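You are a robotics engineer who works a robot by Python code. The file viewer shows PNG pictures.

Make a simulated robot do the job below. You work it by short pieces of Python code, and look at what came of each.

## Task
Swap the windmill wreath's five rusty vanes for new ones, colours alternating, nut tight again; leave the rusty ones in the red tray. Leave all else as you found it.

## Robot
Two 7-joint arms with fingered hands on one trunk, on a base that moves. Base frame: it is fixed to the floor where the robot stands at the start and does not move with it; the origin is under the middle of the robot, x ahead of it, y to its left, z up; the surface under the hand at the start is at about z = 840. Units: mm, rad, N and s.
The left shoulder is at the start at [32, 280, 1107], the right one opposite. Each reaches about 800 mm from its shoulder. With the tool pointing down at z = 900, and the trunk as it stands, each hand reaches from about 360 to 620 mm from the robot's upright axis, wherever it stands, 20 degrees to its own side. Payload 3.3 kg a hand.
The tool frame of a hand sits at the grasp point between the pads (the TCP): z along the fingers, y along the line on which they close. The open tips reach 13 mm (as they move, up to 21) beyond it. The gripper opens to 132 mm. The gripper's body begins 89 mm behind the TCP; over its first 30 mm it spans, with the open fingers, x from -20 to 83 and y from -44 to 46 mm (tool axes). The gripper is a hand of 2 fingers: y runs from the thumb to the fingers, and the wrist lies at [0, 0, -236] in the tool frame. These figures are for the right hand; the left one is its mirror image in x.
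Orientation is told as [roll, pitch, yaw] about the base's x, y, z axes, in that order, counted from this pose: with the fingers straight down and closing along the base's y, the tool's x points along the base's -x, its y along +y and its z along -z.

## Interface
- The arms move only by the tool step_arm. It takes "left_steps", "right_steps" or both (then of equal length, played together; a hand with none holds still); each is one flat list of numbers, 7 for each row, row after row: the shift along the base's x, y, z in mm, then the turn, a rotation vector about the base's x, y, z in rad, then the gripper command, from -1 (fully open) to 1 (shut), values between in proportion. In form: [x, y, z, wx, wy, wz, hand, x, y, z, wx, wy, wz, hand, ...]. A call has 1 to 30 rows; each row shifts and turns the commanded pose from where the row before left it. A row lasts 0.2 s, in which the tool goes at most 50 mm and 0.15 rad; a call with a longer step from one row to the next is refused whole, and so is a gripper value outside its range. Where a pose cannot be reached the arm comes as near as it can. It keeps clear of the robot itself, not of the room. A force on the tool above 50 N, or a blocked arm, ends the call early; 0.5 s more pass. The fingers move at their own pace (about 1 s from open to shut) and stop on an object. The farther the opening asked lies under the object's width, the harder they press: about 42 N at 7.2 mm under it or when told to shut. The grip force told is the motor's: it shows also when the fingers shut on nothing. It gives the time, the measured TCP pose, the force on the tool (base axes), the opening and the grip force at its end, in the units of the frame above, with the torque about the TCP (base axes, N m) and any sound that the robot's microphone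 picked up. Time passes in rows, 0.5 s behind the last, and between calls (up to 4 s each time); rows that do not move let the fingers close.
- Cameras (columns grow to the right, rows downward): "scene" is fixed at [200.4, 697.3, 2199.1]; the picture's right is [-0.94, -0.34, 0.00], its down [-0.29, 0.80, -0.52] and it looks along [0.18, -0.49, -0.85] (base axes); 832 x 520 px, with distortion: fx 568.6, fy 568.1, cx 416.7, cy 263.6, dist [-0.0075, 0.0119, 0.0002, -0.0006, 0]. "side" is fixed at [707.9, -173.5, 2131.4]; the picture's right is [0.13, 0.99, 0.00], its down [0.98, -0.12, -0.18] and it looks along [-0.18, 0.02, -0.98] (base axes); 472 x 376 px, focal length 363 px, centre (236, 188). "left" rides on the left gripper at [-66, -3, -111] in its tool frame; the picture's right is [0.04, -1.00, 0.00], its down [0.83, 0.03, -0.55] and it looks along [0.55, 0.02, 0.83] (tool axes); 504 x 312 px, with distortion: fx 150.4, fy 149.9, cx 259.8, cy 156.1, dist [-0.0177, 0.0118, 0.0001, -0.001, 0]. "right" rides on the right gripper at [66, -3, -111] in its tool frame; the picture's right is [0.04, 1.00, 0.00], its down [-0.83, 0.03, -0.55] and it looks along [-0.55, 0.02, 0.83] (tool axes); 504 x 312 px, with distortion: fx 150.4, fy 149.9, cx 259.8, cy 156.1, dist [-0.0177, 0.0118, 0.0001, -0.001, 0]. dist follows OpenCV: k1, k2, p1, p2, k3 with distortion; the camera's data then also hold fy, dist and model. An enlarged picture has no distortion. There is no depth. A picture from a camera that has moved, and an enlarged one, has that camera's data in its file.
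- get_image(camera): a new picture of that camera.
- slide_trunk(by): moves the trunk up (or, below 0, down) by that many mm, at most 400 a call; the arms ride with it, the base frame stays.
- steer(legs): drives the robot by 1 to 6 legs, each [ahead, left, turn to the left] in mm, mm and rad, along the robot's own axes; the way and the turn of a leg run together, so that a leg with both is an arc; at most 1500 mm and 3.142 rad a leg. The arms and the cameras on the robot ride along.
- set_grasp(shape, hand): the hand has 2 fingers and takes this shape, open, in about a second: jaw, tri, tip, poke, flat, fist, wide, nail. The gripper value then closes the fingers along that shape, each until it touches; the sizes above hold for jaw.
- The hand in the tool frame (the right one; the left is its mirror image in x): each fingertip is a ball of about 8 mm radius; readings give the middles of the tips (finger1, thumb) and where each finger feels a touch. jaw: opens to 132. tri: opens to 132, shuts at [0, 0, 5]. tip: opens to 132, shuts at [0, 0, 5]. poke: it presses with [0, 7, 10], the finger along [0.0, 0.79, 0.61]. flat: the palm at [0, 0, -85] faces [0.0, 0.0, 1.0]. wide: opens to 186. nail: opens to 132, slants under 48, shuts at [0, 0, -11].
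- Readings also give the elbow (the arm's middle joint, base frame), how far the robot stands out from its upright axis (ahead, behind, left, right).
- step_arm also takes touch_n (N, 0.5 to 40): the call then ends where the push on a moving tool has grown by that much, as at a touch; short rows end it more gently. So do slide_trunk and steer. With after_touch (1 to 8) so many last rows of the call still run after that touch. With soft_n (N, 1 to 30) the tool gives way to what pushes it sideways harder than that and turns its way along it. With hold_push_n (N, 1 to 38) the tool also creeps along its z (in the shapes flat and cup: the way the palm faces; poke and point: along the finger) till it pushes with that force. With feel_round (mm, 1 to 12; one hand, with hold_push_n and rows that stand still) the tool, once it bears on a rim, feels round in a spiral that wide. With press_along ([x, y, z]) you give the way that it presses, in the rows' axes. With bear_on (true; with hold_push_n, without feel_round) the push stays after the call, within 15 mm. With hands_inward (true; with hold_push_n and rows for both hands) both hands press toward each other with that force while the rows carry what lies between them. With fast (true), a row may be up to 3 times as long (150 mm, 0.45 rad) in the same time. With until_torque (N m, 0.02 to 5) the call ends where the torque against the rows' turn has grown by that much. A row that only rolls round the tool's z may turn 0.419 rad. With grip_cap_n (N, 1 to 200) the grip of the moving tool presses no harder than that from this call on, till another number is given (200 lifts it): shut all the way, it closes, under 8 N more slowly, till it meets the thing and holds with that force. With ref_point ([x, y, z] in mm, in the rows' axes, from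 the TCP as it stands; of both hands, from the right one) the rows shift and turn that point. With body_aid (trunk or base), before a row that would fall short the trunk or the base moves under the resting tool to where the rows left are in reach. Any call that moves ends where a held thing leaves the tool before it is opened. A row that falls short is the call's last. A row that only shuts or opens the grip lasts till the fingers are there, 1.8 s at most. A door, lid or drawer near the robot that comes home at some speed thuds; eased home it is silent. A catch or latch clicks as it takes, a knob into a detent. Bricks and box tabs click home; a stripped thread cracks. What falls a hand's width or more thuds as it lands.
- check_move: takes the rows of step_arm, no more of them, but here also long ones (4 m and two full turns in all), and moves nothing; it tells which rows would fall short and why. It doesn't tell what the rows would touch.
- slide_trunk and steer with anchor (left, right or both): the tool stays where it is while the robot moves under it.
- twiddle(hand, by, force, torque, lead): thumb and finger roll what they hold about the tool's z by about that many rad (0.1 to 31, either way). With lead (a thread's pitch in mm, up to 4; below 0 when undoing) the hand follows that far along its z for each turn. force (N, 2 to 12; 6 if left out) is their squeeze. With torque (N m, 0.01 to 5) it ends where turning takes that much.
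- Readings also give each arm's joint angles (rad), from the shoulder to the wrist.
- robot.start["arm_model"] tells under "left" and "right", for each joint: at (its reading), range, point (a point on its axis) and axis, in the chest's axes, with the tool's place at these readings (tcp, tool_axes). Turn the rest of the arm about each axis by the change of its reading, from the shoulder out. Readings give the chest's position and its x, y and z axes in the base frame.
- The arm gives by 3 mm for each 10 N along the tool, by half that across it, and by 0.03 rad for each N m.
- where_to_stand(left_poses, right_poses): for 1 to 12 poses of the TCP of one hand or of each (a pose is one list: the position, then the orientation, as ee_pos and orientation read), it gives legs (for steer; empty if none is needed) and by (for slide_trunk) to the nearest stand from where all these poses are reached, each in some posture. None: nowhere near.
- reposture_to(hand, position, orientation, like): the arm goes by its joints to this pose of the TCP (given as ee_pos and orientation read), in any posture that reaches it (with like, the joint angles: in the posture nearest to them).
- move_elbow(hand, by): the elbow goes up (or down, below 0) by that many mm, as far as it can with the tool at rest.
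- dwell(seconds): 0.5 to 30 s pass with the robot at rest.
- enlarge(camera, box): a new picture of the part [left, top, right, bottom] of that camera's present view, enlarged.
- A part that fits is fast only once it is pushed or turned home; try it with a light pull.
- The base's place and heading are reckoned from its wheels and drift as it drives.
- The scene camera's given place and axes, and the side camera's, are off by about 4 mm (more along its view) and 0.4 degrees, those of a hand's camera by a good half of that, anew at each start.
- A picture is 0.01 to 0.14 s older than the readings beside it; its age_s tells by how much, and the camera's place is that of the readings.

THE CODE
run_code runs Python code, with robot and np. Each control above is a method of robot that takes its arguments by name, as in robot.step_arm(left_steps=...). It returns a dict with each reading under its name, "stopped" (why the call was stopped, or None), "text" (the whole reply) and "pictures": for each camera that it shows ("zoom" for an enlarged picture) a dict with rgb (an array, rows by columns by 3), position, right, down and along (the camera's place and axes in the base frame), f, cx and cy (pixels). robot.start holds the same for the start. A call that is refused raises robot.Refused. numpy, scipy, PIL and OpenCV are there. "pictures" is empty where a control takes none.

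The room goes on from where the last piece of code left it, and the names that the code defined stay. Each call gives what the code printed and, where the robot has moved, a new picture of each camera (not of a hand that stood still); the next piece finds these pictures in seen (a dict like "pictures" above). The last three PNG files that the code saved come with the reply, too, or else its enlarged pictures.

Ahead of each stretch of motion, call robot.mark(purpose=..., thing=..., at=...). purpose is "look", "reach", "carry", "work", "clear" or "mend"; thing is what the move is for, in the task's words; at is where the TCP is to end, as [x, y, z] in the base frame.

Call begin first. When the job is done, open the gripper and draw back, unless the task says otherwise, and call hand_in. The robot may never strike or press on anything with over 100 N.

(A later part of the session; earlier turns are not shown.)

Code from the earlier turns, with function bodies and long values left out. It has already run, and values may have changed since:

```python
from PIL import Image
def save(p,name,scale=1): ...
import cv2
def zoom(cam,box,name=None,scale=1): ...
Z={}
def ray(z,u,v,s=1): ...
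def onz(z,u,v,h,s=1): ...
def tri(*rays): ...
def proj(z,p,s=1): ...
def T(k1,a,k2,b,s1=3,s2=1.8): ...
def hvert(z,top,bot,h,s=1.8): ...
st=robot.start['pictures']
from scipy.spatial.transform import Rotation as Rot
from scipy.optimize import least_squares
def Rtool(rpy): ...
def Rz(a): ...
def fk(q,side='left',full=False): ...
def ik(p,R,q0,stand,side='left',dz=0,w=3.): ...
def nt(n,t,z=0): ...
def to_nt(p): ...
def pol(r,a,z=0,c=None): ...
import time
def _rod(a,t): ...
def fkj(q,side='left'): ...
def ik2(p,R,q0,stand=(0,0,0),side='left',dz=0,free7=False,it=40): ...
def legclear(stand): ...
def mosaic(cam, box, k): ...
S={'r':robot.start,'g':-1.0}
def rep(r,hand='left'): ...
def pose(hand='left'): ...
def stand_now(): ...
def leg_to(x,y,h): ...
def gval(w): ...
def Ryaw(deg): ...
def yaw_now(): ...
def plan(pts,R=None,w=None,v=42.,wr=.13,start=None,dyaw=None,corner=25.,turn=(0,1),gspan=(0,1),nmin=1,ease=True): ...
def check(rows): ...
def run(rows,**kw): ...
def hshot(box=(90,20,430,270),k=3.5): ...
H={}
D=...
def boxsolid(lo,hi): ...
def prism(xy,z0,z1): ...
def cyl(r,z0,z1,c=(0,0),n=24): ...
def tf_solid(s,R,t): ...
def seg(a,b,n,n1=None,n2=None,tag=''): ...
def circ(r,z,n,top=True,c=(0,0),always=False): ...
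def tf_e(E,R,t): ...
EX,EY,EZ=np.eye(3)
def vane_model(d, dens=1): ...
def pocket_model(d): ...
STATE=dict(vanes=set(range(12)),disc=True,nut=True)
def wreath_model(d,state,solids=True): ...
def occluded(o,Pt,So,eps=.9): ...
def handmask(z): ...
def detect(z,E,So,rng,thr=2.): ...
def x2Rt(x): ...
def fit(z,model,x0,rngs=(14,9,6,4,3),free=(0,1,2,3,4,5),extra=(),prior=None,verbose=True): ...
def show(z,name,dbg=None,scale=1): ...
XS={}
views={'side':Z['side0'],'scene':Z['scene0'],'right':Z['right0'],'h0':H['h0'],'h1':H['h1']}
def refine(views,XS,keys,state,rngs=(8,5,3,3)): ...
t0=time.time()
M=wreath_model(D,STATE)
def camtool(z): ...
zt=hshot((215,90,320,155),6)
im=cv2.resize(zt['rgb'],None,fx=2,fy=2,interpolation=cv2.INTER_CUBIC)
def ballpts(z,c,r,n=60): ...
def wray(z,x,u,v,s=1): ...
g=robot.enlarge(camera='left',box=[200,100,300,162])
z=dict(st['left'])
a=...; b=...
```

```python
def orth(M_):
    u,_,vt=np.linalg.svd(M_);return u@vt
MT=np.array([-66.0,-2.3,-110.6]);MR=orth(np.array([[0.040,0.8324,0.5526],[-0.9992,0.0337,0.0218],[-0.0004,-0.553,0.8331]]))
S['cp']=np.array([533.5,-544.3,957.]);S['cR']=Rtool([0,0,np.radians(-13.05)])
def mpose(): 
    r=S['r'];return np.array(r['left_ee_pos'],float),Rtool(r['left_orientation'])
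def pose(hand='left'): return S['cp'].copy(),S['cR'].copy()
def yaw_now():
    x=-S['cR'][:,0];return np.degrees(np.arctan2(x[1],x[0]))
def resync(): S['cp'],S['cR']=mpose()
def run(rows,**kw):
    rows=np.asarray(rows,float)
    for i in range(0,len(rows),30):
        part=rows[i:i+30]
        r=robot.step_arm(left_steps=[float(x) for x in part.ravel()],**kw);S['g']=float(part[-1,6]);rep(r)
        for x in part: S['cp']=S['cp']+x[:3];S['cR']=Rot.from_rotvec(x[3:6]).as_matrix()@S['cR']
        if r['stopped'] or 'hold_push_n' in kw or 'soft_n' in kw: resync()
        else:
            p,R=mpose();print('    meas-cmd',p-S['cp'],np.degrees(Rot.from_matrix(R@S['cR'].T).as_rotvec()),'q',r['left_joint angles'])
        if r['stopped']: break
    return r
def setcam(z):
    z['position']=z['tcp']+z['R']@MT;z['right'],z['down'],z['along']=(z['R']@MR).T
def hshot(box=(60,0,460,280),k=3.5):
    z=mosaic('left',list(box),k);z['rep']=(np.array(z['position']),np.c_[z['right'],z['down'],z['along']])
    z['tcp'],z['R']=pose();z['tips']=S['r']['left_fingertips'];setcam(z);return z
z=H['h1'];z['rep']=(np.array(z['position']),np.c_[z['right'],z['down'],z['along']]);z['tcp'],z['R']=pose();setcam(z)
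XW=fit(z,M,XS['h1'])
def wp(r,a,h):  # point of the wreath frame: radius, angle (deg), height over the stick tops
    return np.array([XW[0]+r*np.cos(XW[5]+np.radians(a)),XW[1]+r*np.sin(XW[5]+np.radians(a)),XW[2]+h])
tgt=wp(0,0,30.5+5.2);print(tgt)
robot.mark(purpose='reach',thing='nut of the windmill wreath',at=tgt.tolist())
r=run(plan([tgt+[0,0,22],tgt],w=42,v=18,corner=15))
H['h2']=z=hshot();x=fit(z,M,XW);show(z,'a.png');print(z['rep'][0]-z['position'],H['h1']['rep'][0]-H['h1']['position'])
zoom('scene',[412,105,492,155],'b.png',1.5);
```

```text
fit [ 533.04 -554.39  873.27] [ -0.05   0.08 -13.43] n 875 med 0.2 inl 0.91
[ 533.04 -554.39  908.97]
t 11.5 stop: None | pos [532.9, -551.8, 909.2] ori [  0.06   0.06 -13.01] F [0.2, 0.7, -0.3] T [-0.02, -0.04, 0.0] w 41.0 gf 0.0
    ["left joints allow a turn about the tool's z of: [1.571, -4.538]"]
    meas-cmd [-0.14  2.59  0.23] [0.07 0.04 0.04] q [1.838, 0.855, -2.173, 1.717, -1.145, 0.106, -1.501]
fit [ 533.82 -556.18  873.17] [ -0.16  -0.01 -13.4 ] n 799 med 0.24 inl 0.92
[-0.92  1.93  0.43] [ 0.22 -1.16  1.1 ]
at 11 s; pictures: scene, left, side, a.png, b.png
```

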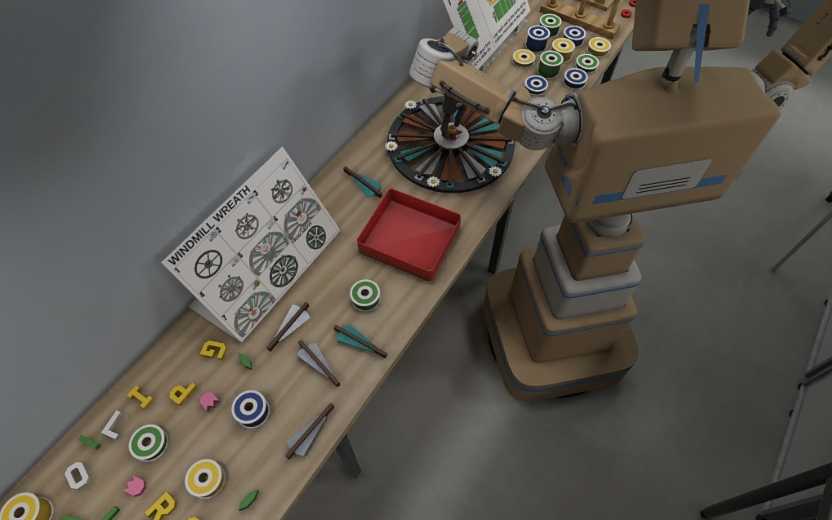

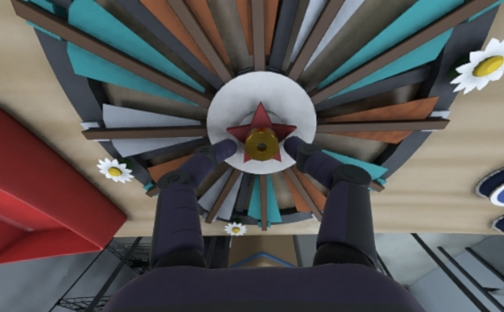

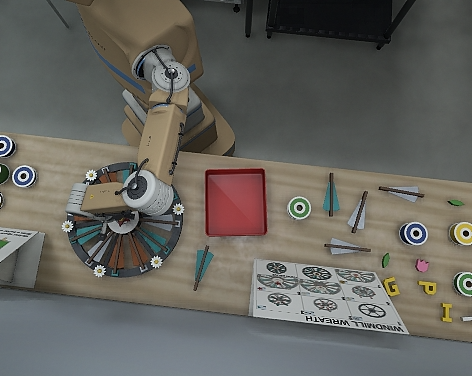

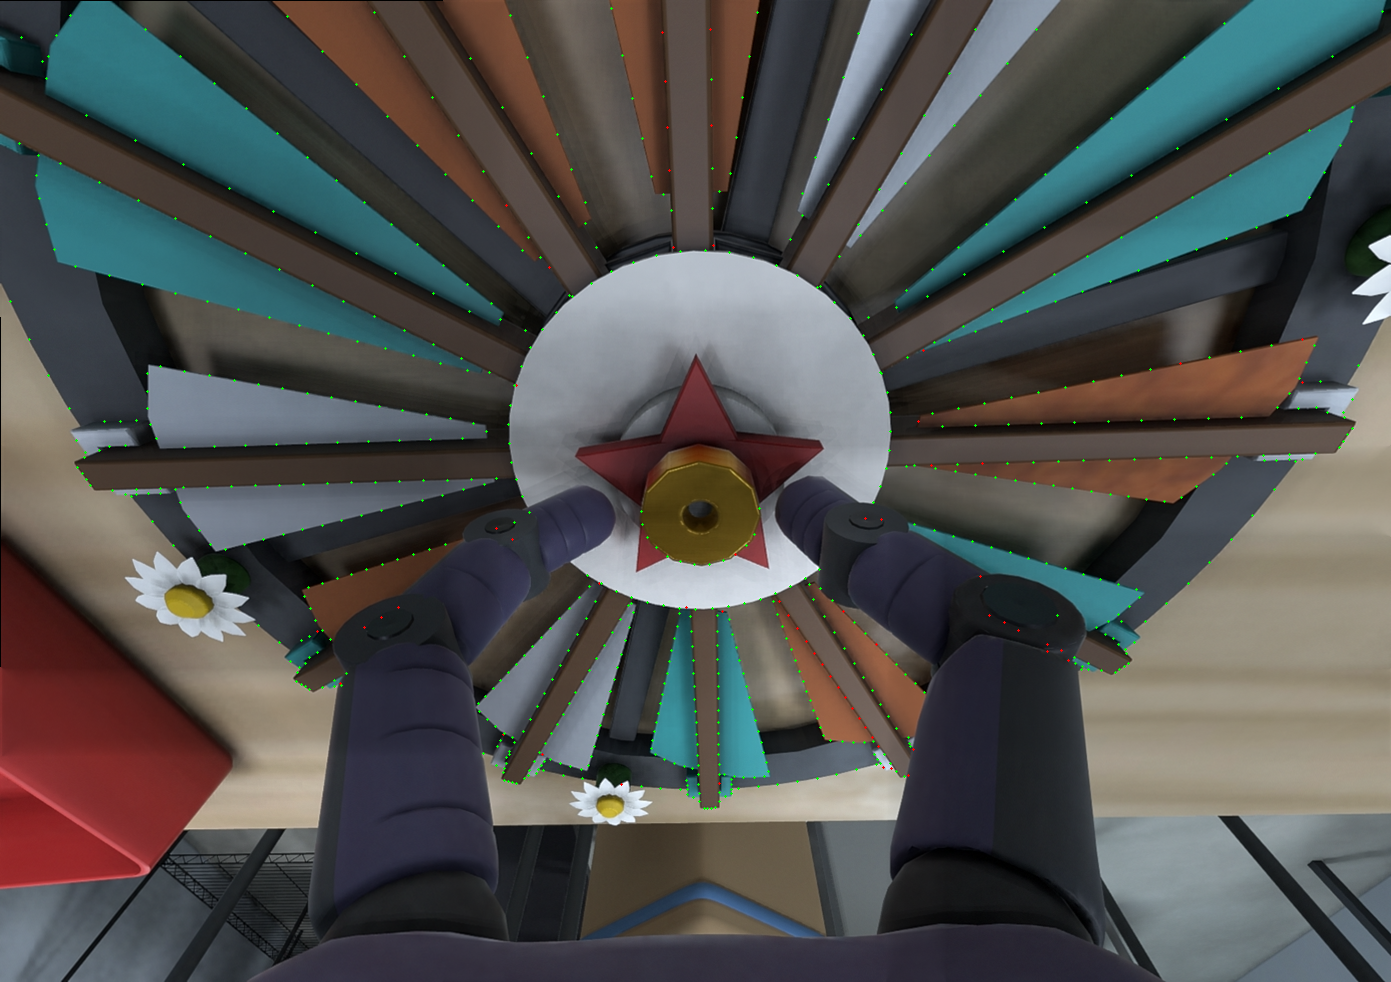

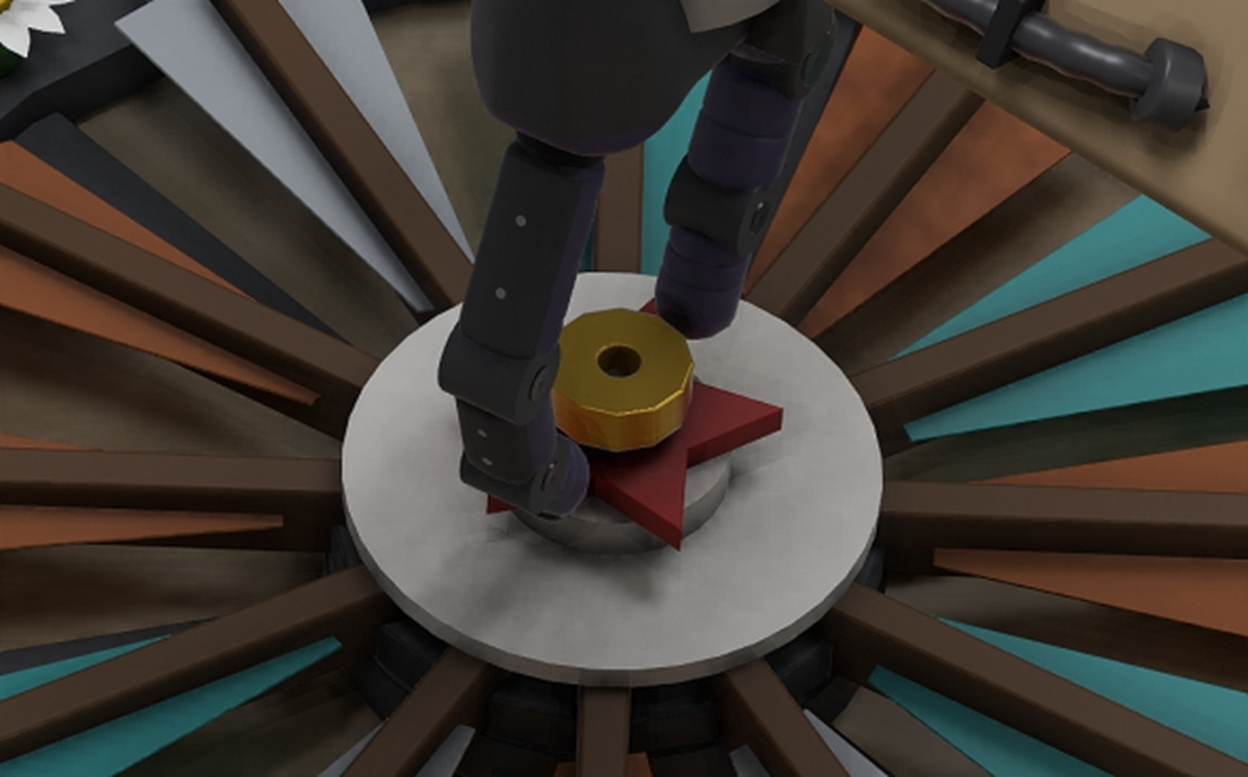

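```python
XW=x
def to_cam_frame(p,xa,xb):
    Ra,ta=x2Rt(xa);Rb,tb=x2Rt(xb);return Rb@(Ra.T@(np.asarray(p)-ta))+tb
zs=zoom('scene',[412,105,492,155]);im=cv2.resize(zs['rgb'][100:400,230:580],None,fx=4,fy=4,interpolation=cv2.INTER_CUBIC)
im=(255*(im/255.)**.6).astype(np.uint8)
print(S['r']['left_fingertips'])
for f_ in ([0,28.7,5],[0,-28.7,5.3]):
    c_=to_cam_frame(S['cp']+S['cR']@f_,XW,XS['scene'])
    for p in (ballpts(zs,c_,8)-[230,100])*4: cv2.circle(im,(int(p[0]),int(p[1])),1,(0,255,0),-1)
for p in (proj(zs,circ(14.7,35.2,40)[:,:3]@x2Rt(XS['scene'])[0].T+XS['scene'][:3])-[230,100])*4: cv2.circle(im,(int(p[0]),int(p[1])),1,(0,255,255),-1)
Image.fromarray(im).save('a.png')
zt=hshot((205,115,310,180),6);im=cv2.resize(zt['rgb'],None,fx=2,fy=2,interpolation=cv2.INTER_CUBIC)
for f_ in ([0,28.7,5],[0,-28.7,5.3]):
    for p in ballpts(zt,zt['tcp']+zt['R']@f_,8)*2: cv2.circle(im,(int(p[0]),int(p[1])),1,(0,255,0),-1)
Image.fromarray(im).save('b.png')
```

```text
[[-0.4, 28.5, 5.0], [0.2, -29.4, 4.9]]
at 11 s; pictures: a.png, b.png
```

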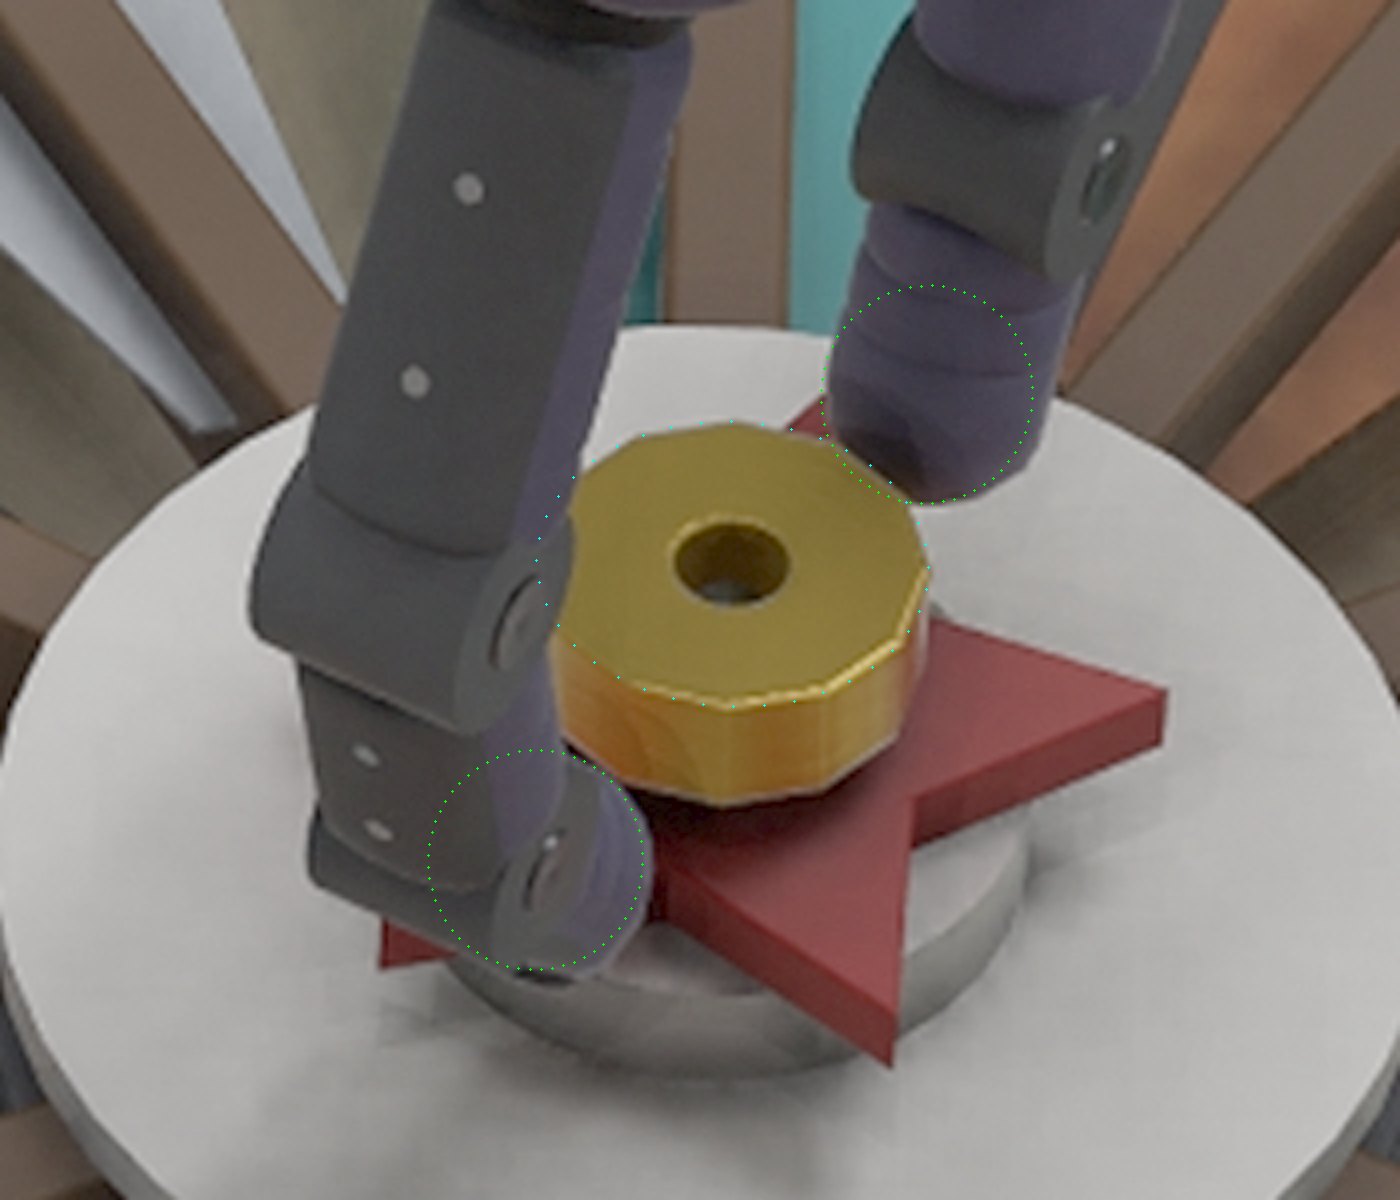

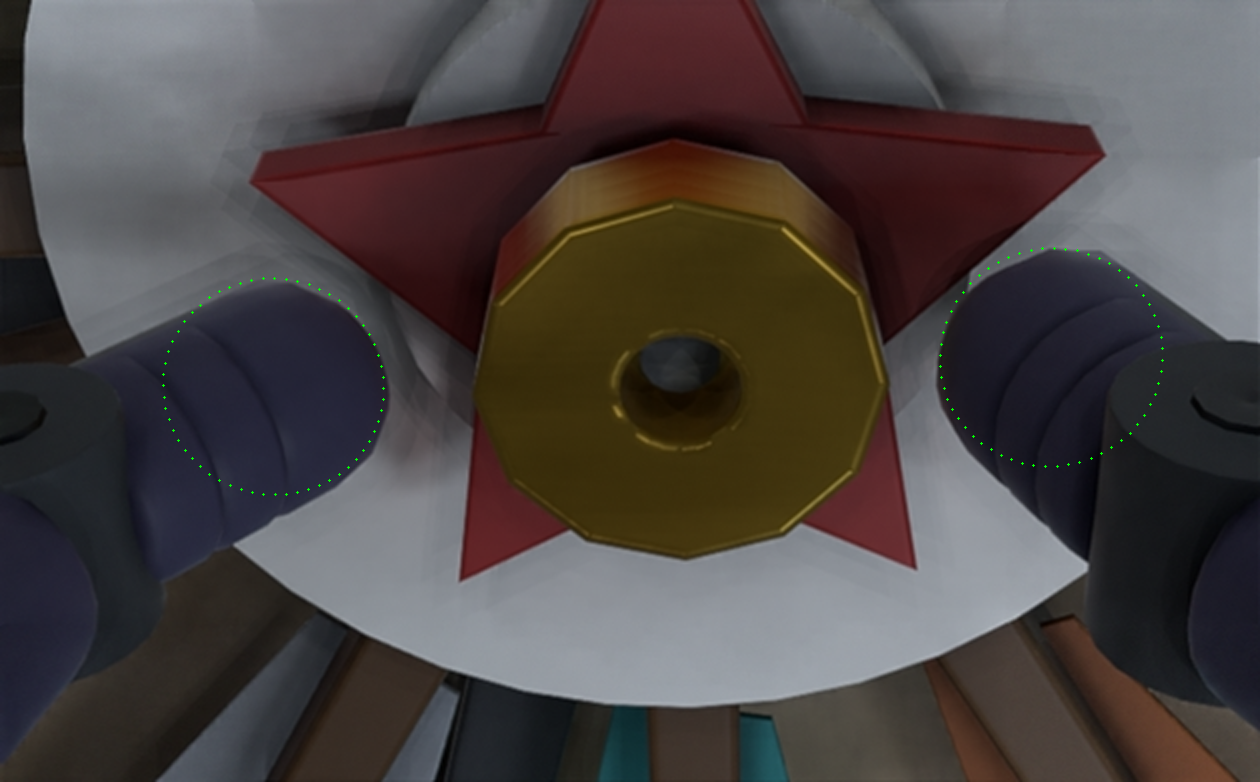

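```python
MT=np.array([-66.5,-2.3,-111.3]);z=H['h2'];setcam(z);XW=fit(z,M,XW,rngs=(5,3))
tgt=wp(0,0,30+5.2)
robot.mark(purpose='reach',thing='nut of the windmill wreath',at=tgt.tolist())
run(plan([tgt],w=36))
robot.mark(purpose='work',thing='nut: unscrew',at=(tgt+[0,0,10]).tolist())
r=rep(robot.twiddle(hand='left',by=-6.3,force=10,lead=-1.5));print(r['text'])
resync();H['h3']=z=hshot();x=fit(z,M,XW);show(z,'a.png')
zoom('scene',[412,105,492,155],'b.png',1.5);
```

```text
fit [ 534.31 -556.29  873.87] [ -0.16  -0.01 -13.4 ] n 799 med 0.23 inl 0.92
t 12.2 stop: None | pos [533.2, -552.8, 909.2] ori [  0.06  -0.06 -13.01] F [0.1, 0.8, 0.2] T [-0.01, -0.03, -0.04] w 33.1 gf 0.0
    ["left joints allow a turn about the tool's z of: [1.571, -4.538]"]
    meas-cmd [-1.11  3.49  0.13] [ 0.04 -0.07  0.04] q [1.836, 0.848, -2.173, 1.707, -1.141, 0.108, -1.504]
t 36.9 stop: None | pos [535.1, -554.1, 910.4] ori [ -0.23  -0.23 167.53] F [0.9, 0.4, -0.3] T [-0.01, 0.01, -0.01] w 35.0 gf 0.0
    ['left_mean force: [-0.39, 0.01, -0.08]', 'fingers rolled: -6.301', 'strokes: 3']
clock: 36.9
left_ee_pos: [535.1, -554.1, 910.4]
left_orientation: [-0.004, -0.004, 2.924]
left_wrist_force: [0.9, 0.4, -0.3]
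left_mean force: [-0.39, 0.01, -0.08]
left_torque: [-0.01, 0.01, -0.01]
left_width: 35.0
left_grip_force: 0.0
left_shape: tip
left_fingertips: [[-0.5, 26.4, 5.0], [-0.8, -26.4, 4.6]]
left_joint angles: [1.518, 0.915, -1.63, 1.635, -1.464, -0.044, 1.538]
left_elbow: [545.4, -353.5, 1238.6]
right_ee_pos: [-201.7, -910.9, 1175.1]
right_orientation: [-0.001, 0.002, -1.035]
right_wrist_force: [0.6, -0.2, -0.2]
right_mean force: [0.03, -0.09, -0.11]
right_torque: [-0.03, -0.01, 0.01]
right_width: 132.1
right_grip_force: 0.0
right_shape: jaw
right_fingertips: [[-0.2, 74.2, 5.1], [0.2, -73.3, 5.1]]
right_joint angles: [-0.166, 2.508, 0.246, 1.852, -1.18, 0.853, 0.674]
right_elbow: [-329.3, -721.4, 1485.7]
trunk travel left (down, up): [-541.0, 220.0]
robot x, y, heading: [7.5, -413.0, -1.031]
stands out: [444.0, 311.0, 559.0, 519.0]
chest position: [10.2, -421.5, 1256.0]
chest axes: [[0.5108, -0.8596, -0.0155], [0.8597, 0.5108, 0.0], [0.008, -0.0133, 0.9999]]
fingers rolled: -6.301
strokes: 3
fit [ 534.78 -554.76  874.  ] [  0.    -0.12 -13.56] n 809 med 0.23 inl 0.9
at 37 s; pictures: scene, left, side, a.png, b.png
```

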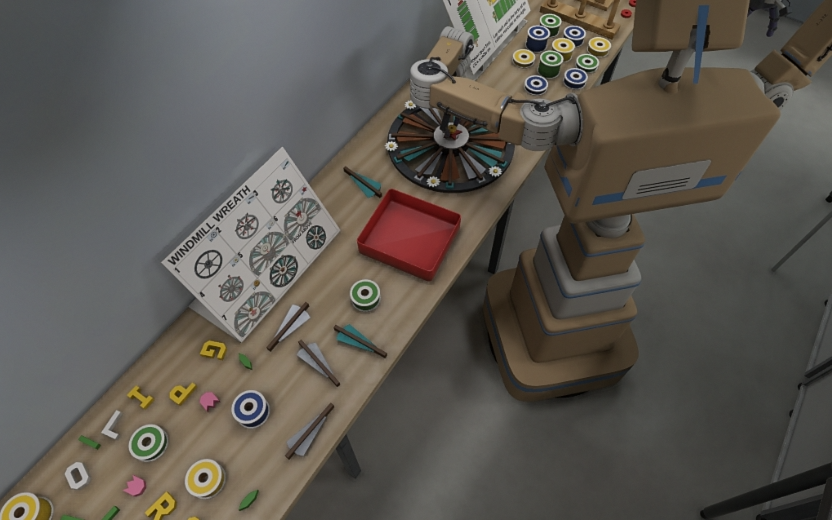

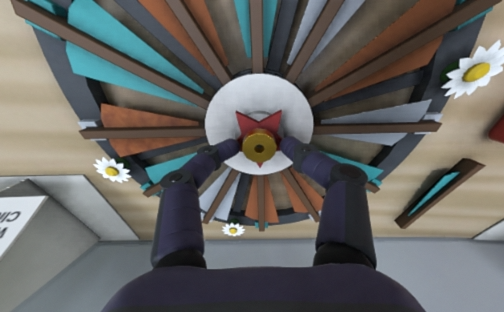

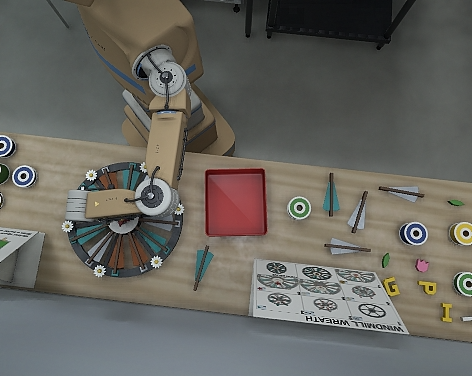

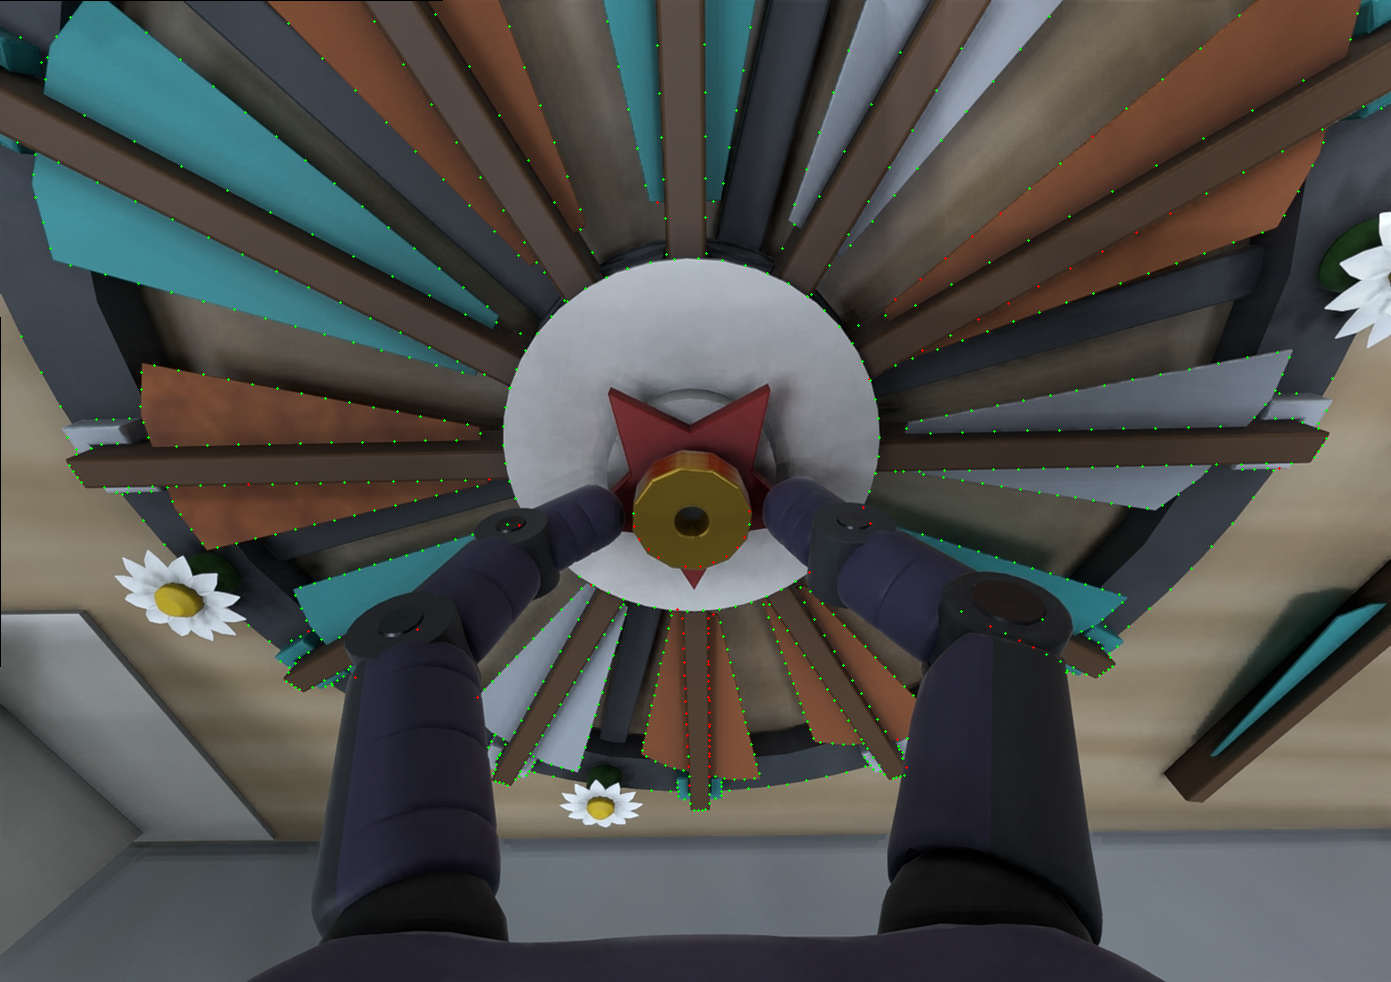

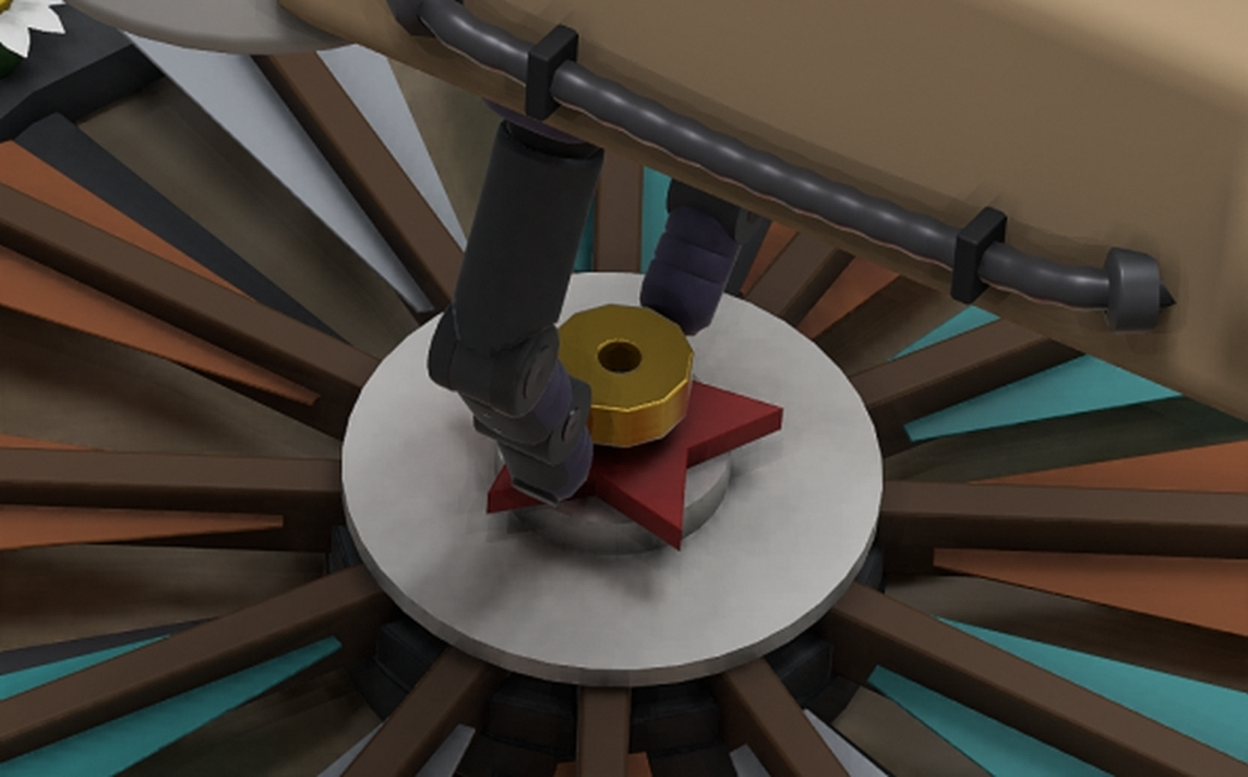

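```python
XW=x
def nutfit(z,xw,h0,rngs=(6,4,3)):
    # nut's top outline (12-gon) -> place in the wreath frame
    best=None
    a=np.arange(13)*np.pi/6;vv=np.c_[14.9*np.cos(a),14.9*np.sin(a),0*a]
    E=np.vstack([seg(vv[i]*.85+vv[i+1]*.15,vv[i]*.15+vv[i+1]*.85,3,EZ,(vv[i]+vv[i+1])/np.linalg.norm(vv[i]+vv[i+1])) for i in range(12)]+[circ(4.4,0,24,always=True)])
    for a0 in np.radians([0,7.5,15,22.5]):
        R,t=x2Rt(xw);xx=fit(z,(E,[]),np.r_[t+R@[0,0,h0],xw[3:5],xw[5]+a0],rngs=rngs,free=(2,5),verbose=False);sc=np.mean(np.minimum(np.abs(z['dbg'][1]),1.5))
        if best is None or sc<best[0]: best=(sc,xx)
    return best[1][2]-xw[2],np.degrees(best[1][5]-xw[5])%30,best[0]
zs1=zoom('scene',[412,105,492,155]);print('nut top now',nutfit(zs1,XS['scene'],36.4),'before',nutfit(zs,XS['scene'],35.2))
robot.mark(purpose='work',thing='nut: unscrew',at=(tgt+[0,0,10]).tolist())
r=rep(robot.twiddle(hand='left',by=-31,force=8,lead=-1.3));print(r['left_joint angles'])
resync();H['h4']=z=hshot();x=fit(z,M,XW);show(z,'a.png')
zs2=zoom('scene',[412,105,492,155],'b.png',1.5);
```

```text
nut top now (np.float64(36.338790068706544), np.float64(7.7491447460937835), np.float64(0.4384542427263844)) before (np.float64(35.22970703690726), np.float64(29.776918911029707), np.float64(0.4399492184552791))
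t 107.2 stop: None | pos [534.1, -551.7, 913.1] ori [  -0.97   -0.11 -131.84] F [0.8, 0.1, 0.6] T [-0.01, -0.01, 0.03] w 33.5 gf 0.0
    ['left_mean force: [-0.28, -0.53, -0.24]', 'fingers rolled: -16.755', 'strokes: 6']
[1.571, 0.915, -1.688, 1.641, -1.45, -0.003, 2.599]
fit [ 534.51 -553.31  874.34] [  0.03  -0.06 -13.32] n 791 med 0.2 inl 0.94
at 107 s; pictures: scene, left, side, a.png, b.png
```

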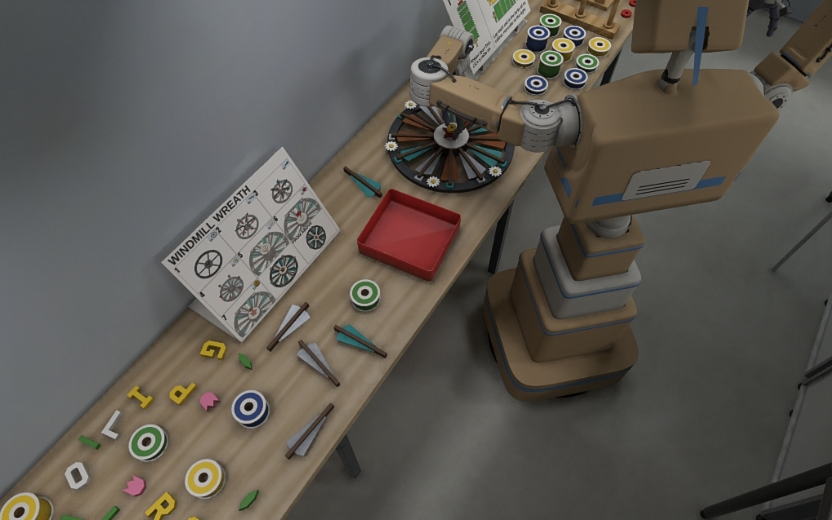

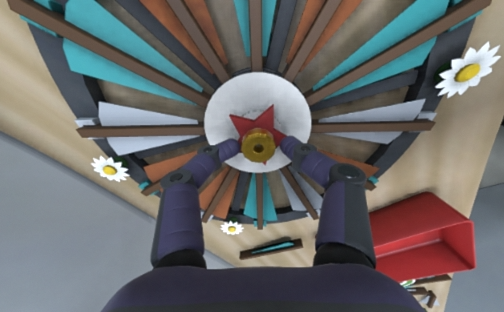

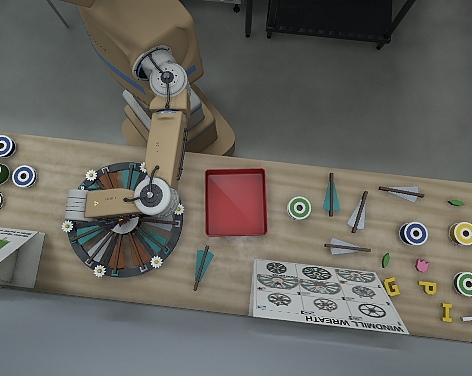

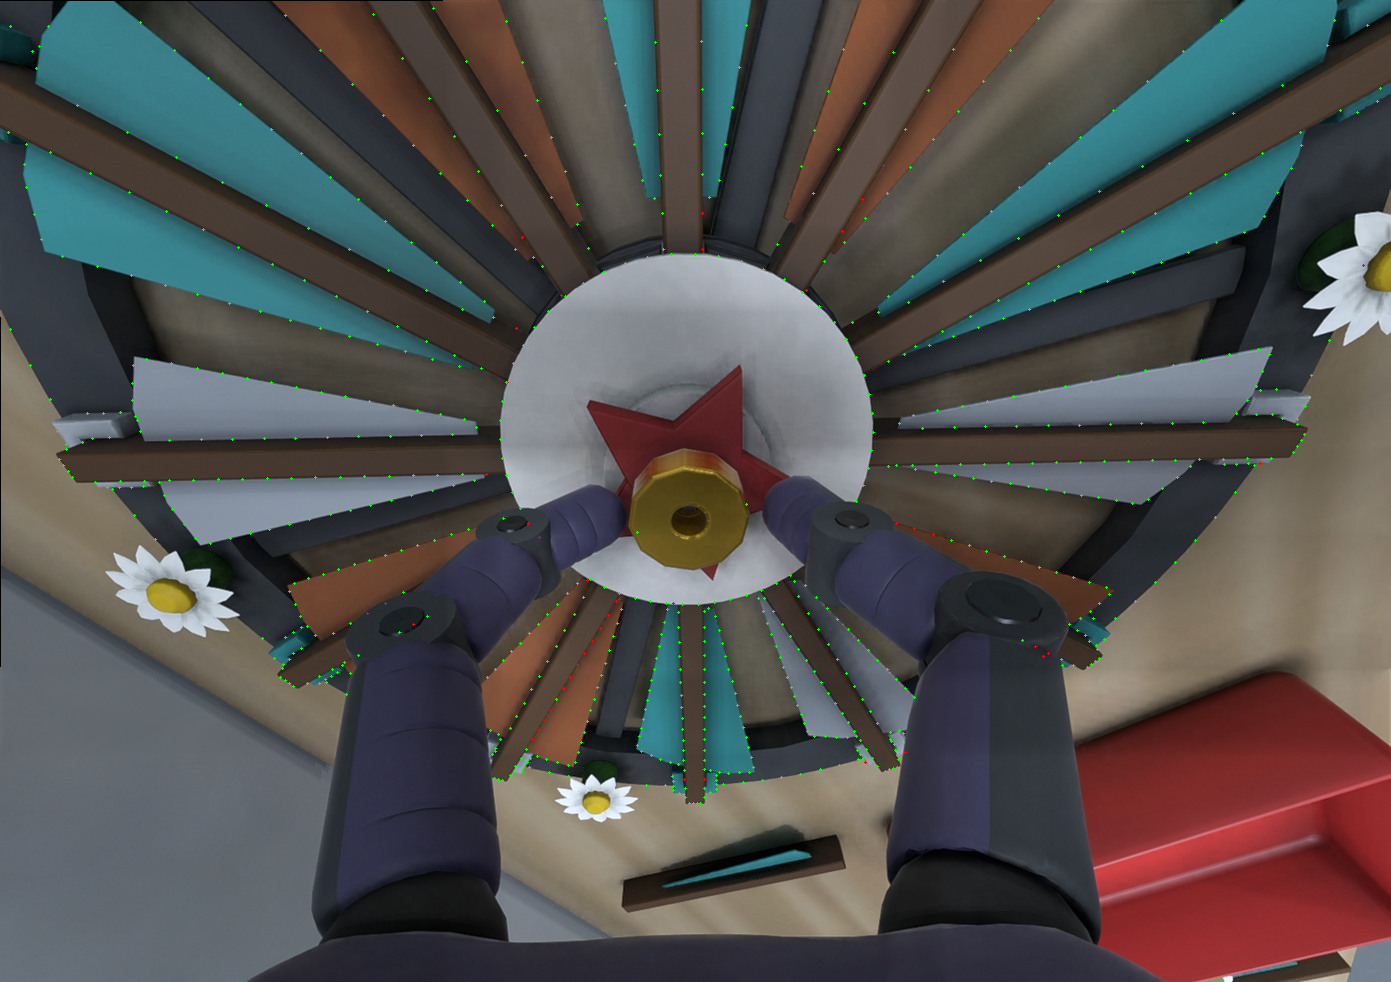

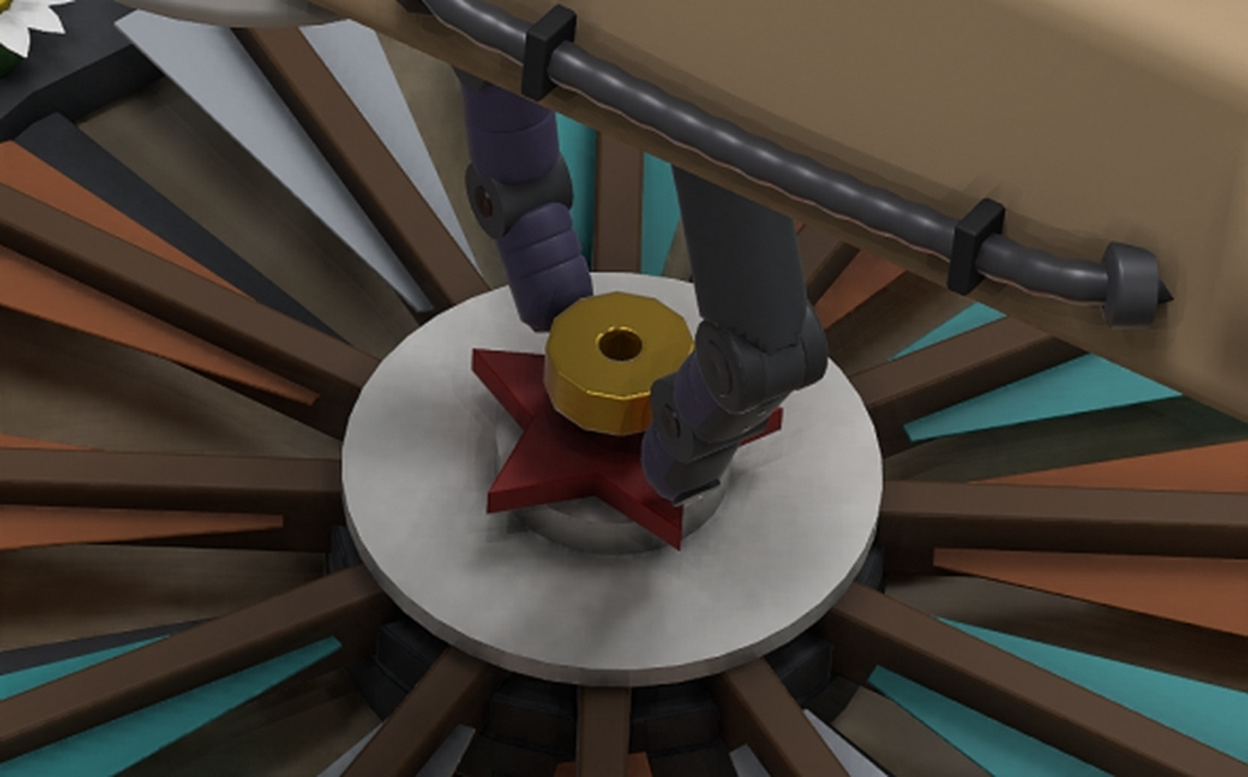

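```python
XW=x;nf=nutfit(zs2,XS['scene'],40);print('nut top',nf)
tgt=wp(0,0,nf[0]-6+5.2);print(tgt-S['cp'])
robot.mark(purpose='work',thing='nut: unscrew',at=(tgt+[0,0,4]).tolist())
run(plan([tgt],Ryaw(yaw_now()),w=36))
r=rep(robot.twiddle(hand='left',by=-31,force=8,lead=-1.3));print(r['left_joint angles'])
resync();H['h5']=z=hshot();x=fit(z,M,XW);show(z,'a.png')
zs3=zoom('scene',[412,105,492,155],'b.png',1.5);
```

```text
nut top (np.float64(39.68986472709082), np.float64(0.22424973331484482), np.float64(0.4064228148392472))
[ 0.41 -1.61  0.13]
t 107.9 stop: None | pos [534.4, -553.8, 912.9] ori [  -0.06   -0.23 -132.01] F [0.6, 0.7, 0.5] T [-0.01, -0.01, -0.01] w 34.7 gf 0.1
    ["left joints allow a turn about the tool's z of: [5.76, -0.349]"]
    meas-cmd [-0.11 -0.49 -0.33] [-0.13  0.2  -0.17] q [1.569, 0.918, -1.684, 1.656, -1.443, -0.019, 2.611]
t 124.8 stop: it has come off its thread and is still held | pos [533.1, -552.0, 919.2] ori [  -0.17   -0.23 -131.95] F [-0.7, -0.9, -1.3] T [0.01, -0.01, 0.02] w 22.6 gf 7.8
    ['left_touch: [[0.0, 13.8, 5.2], [0.4, -12.9, 4.9]]', 'fingers rolled: -3.142', 'strokes: 2', 'stopped: it has come off its thread and is still held']
[1.611, 0.92, -1.728, 1.676, -1.431, 0.003, 2.628]
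fit [ 533.9  -552.81  875.2 ] [ -0.06   0.09 -13.58] n 786 med 0.19 inl 0.95
at 125 s; pictures: scene, left, side, a.png, b.png
```

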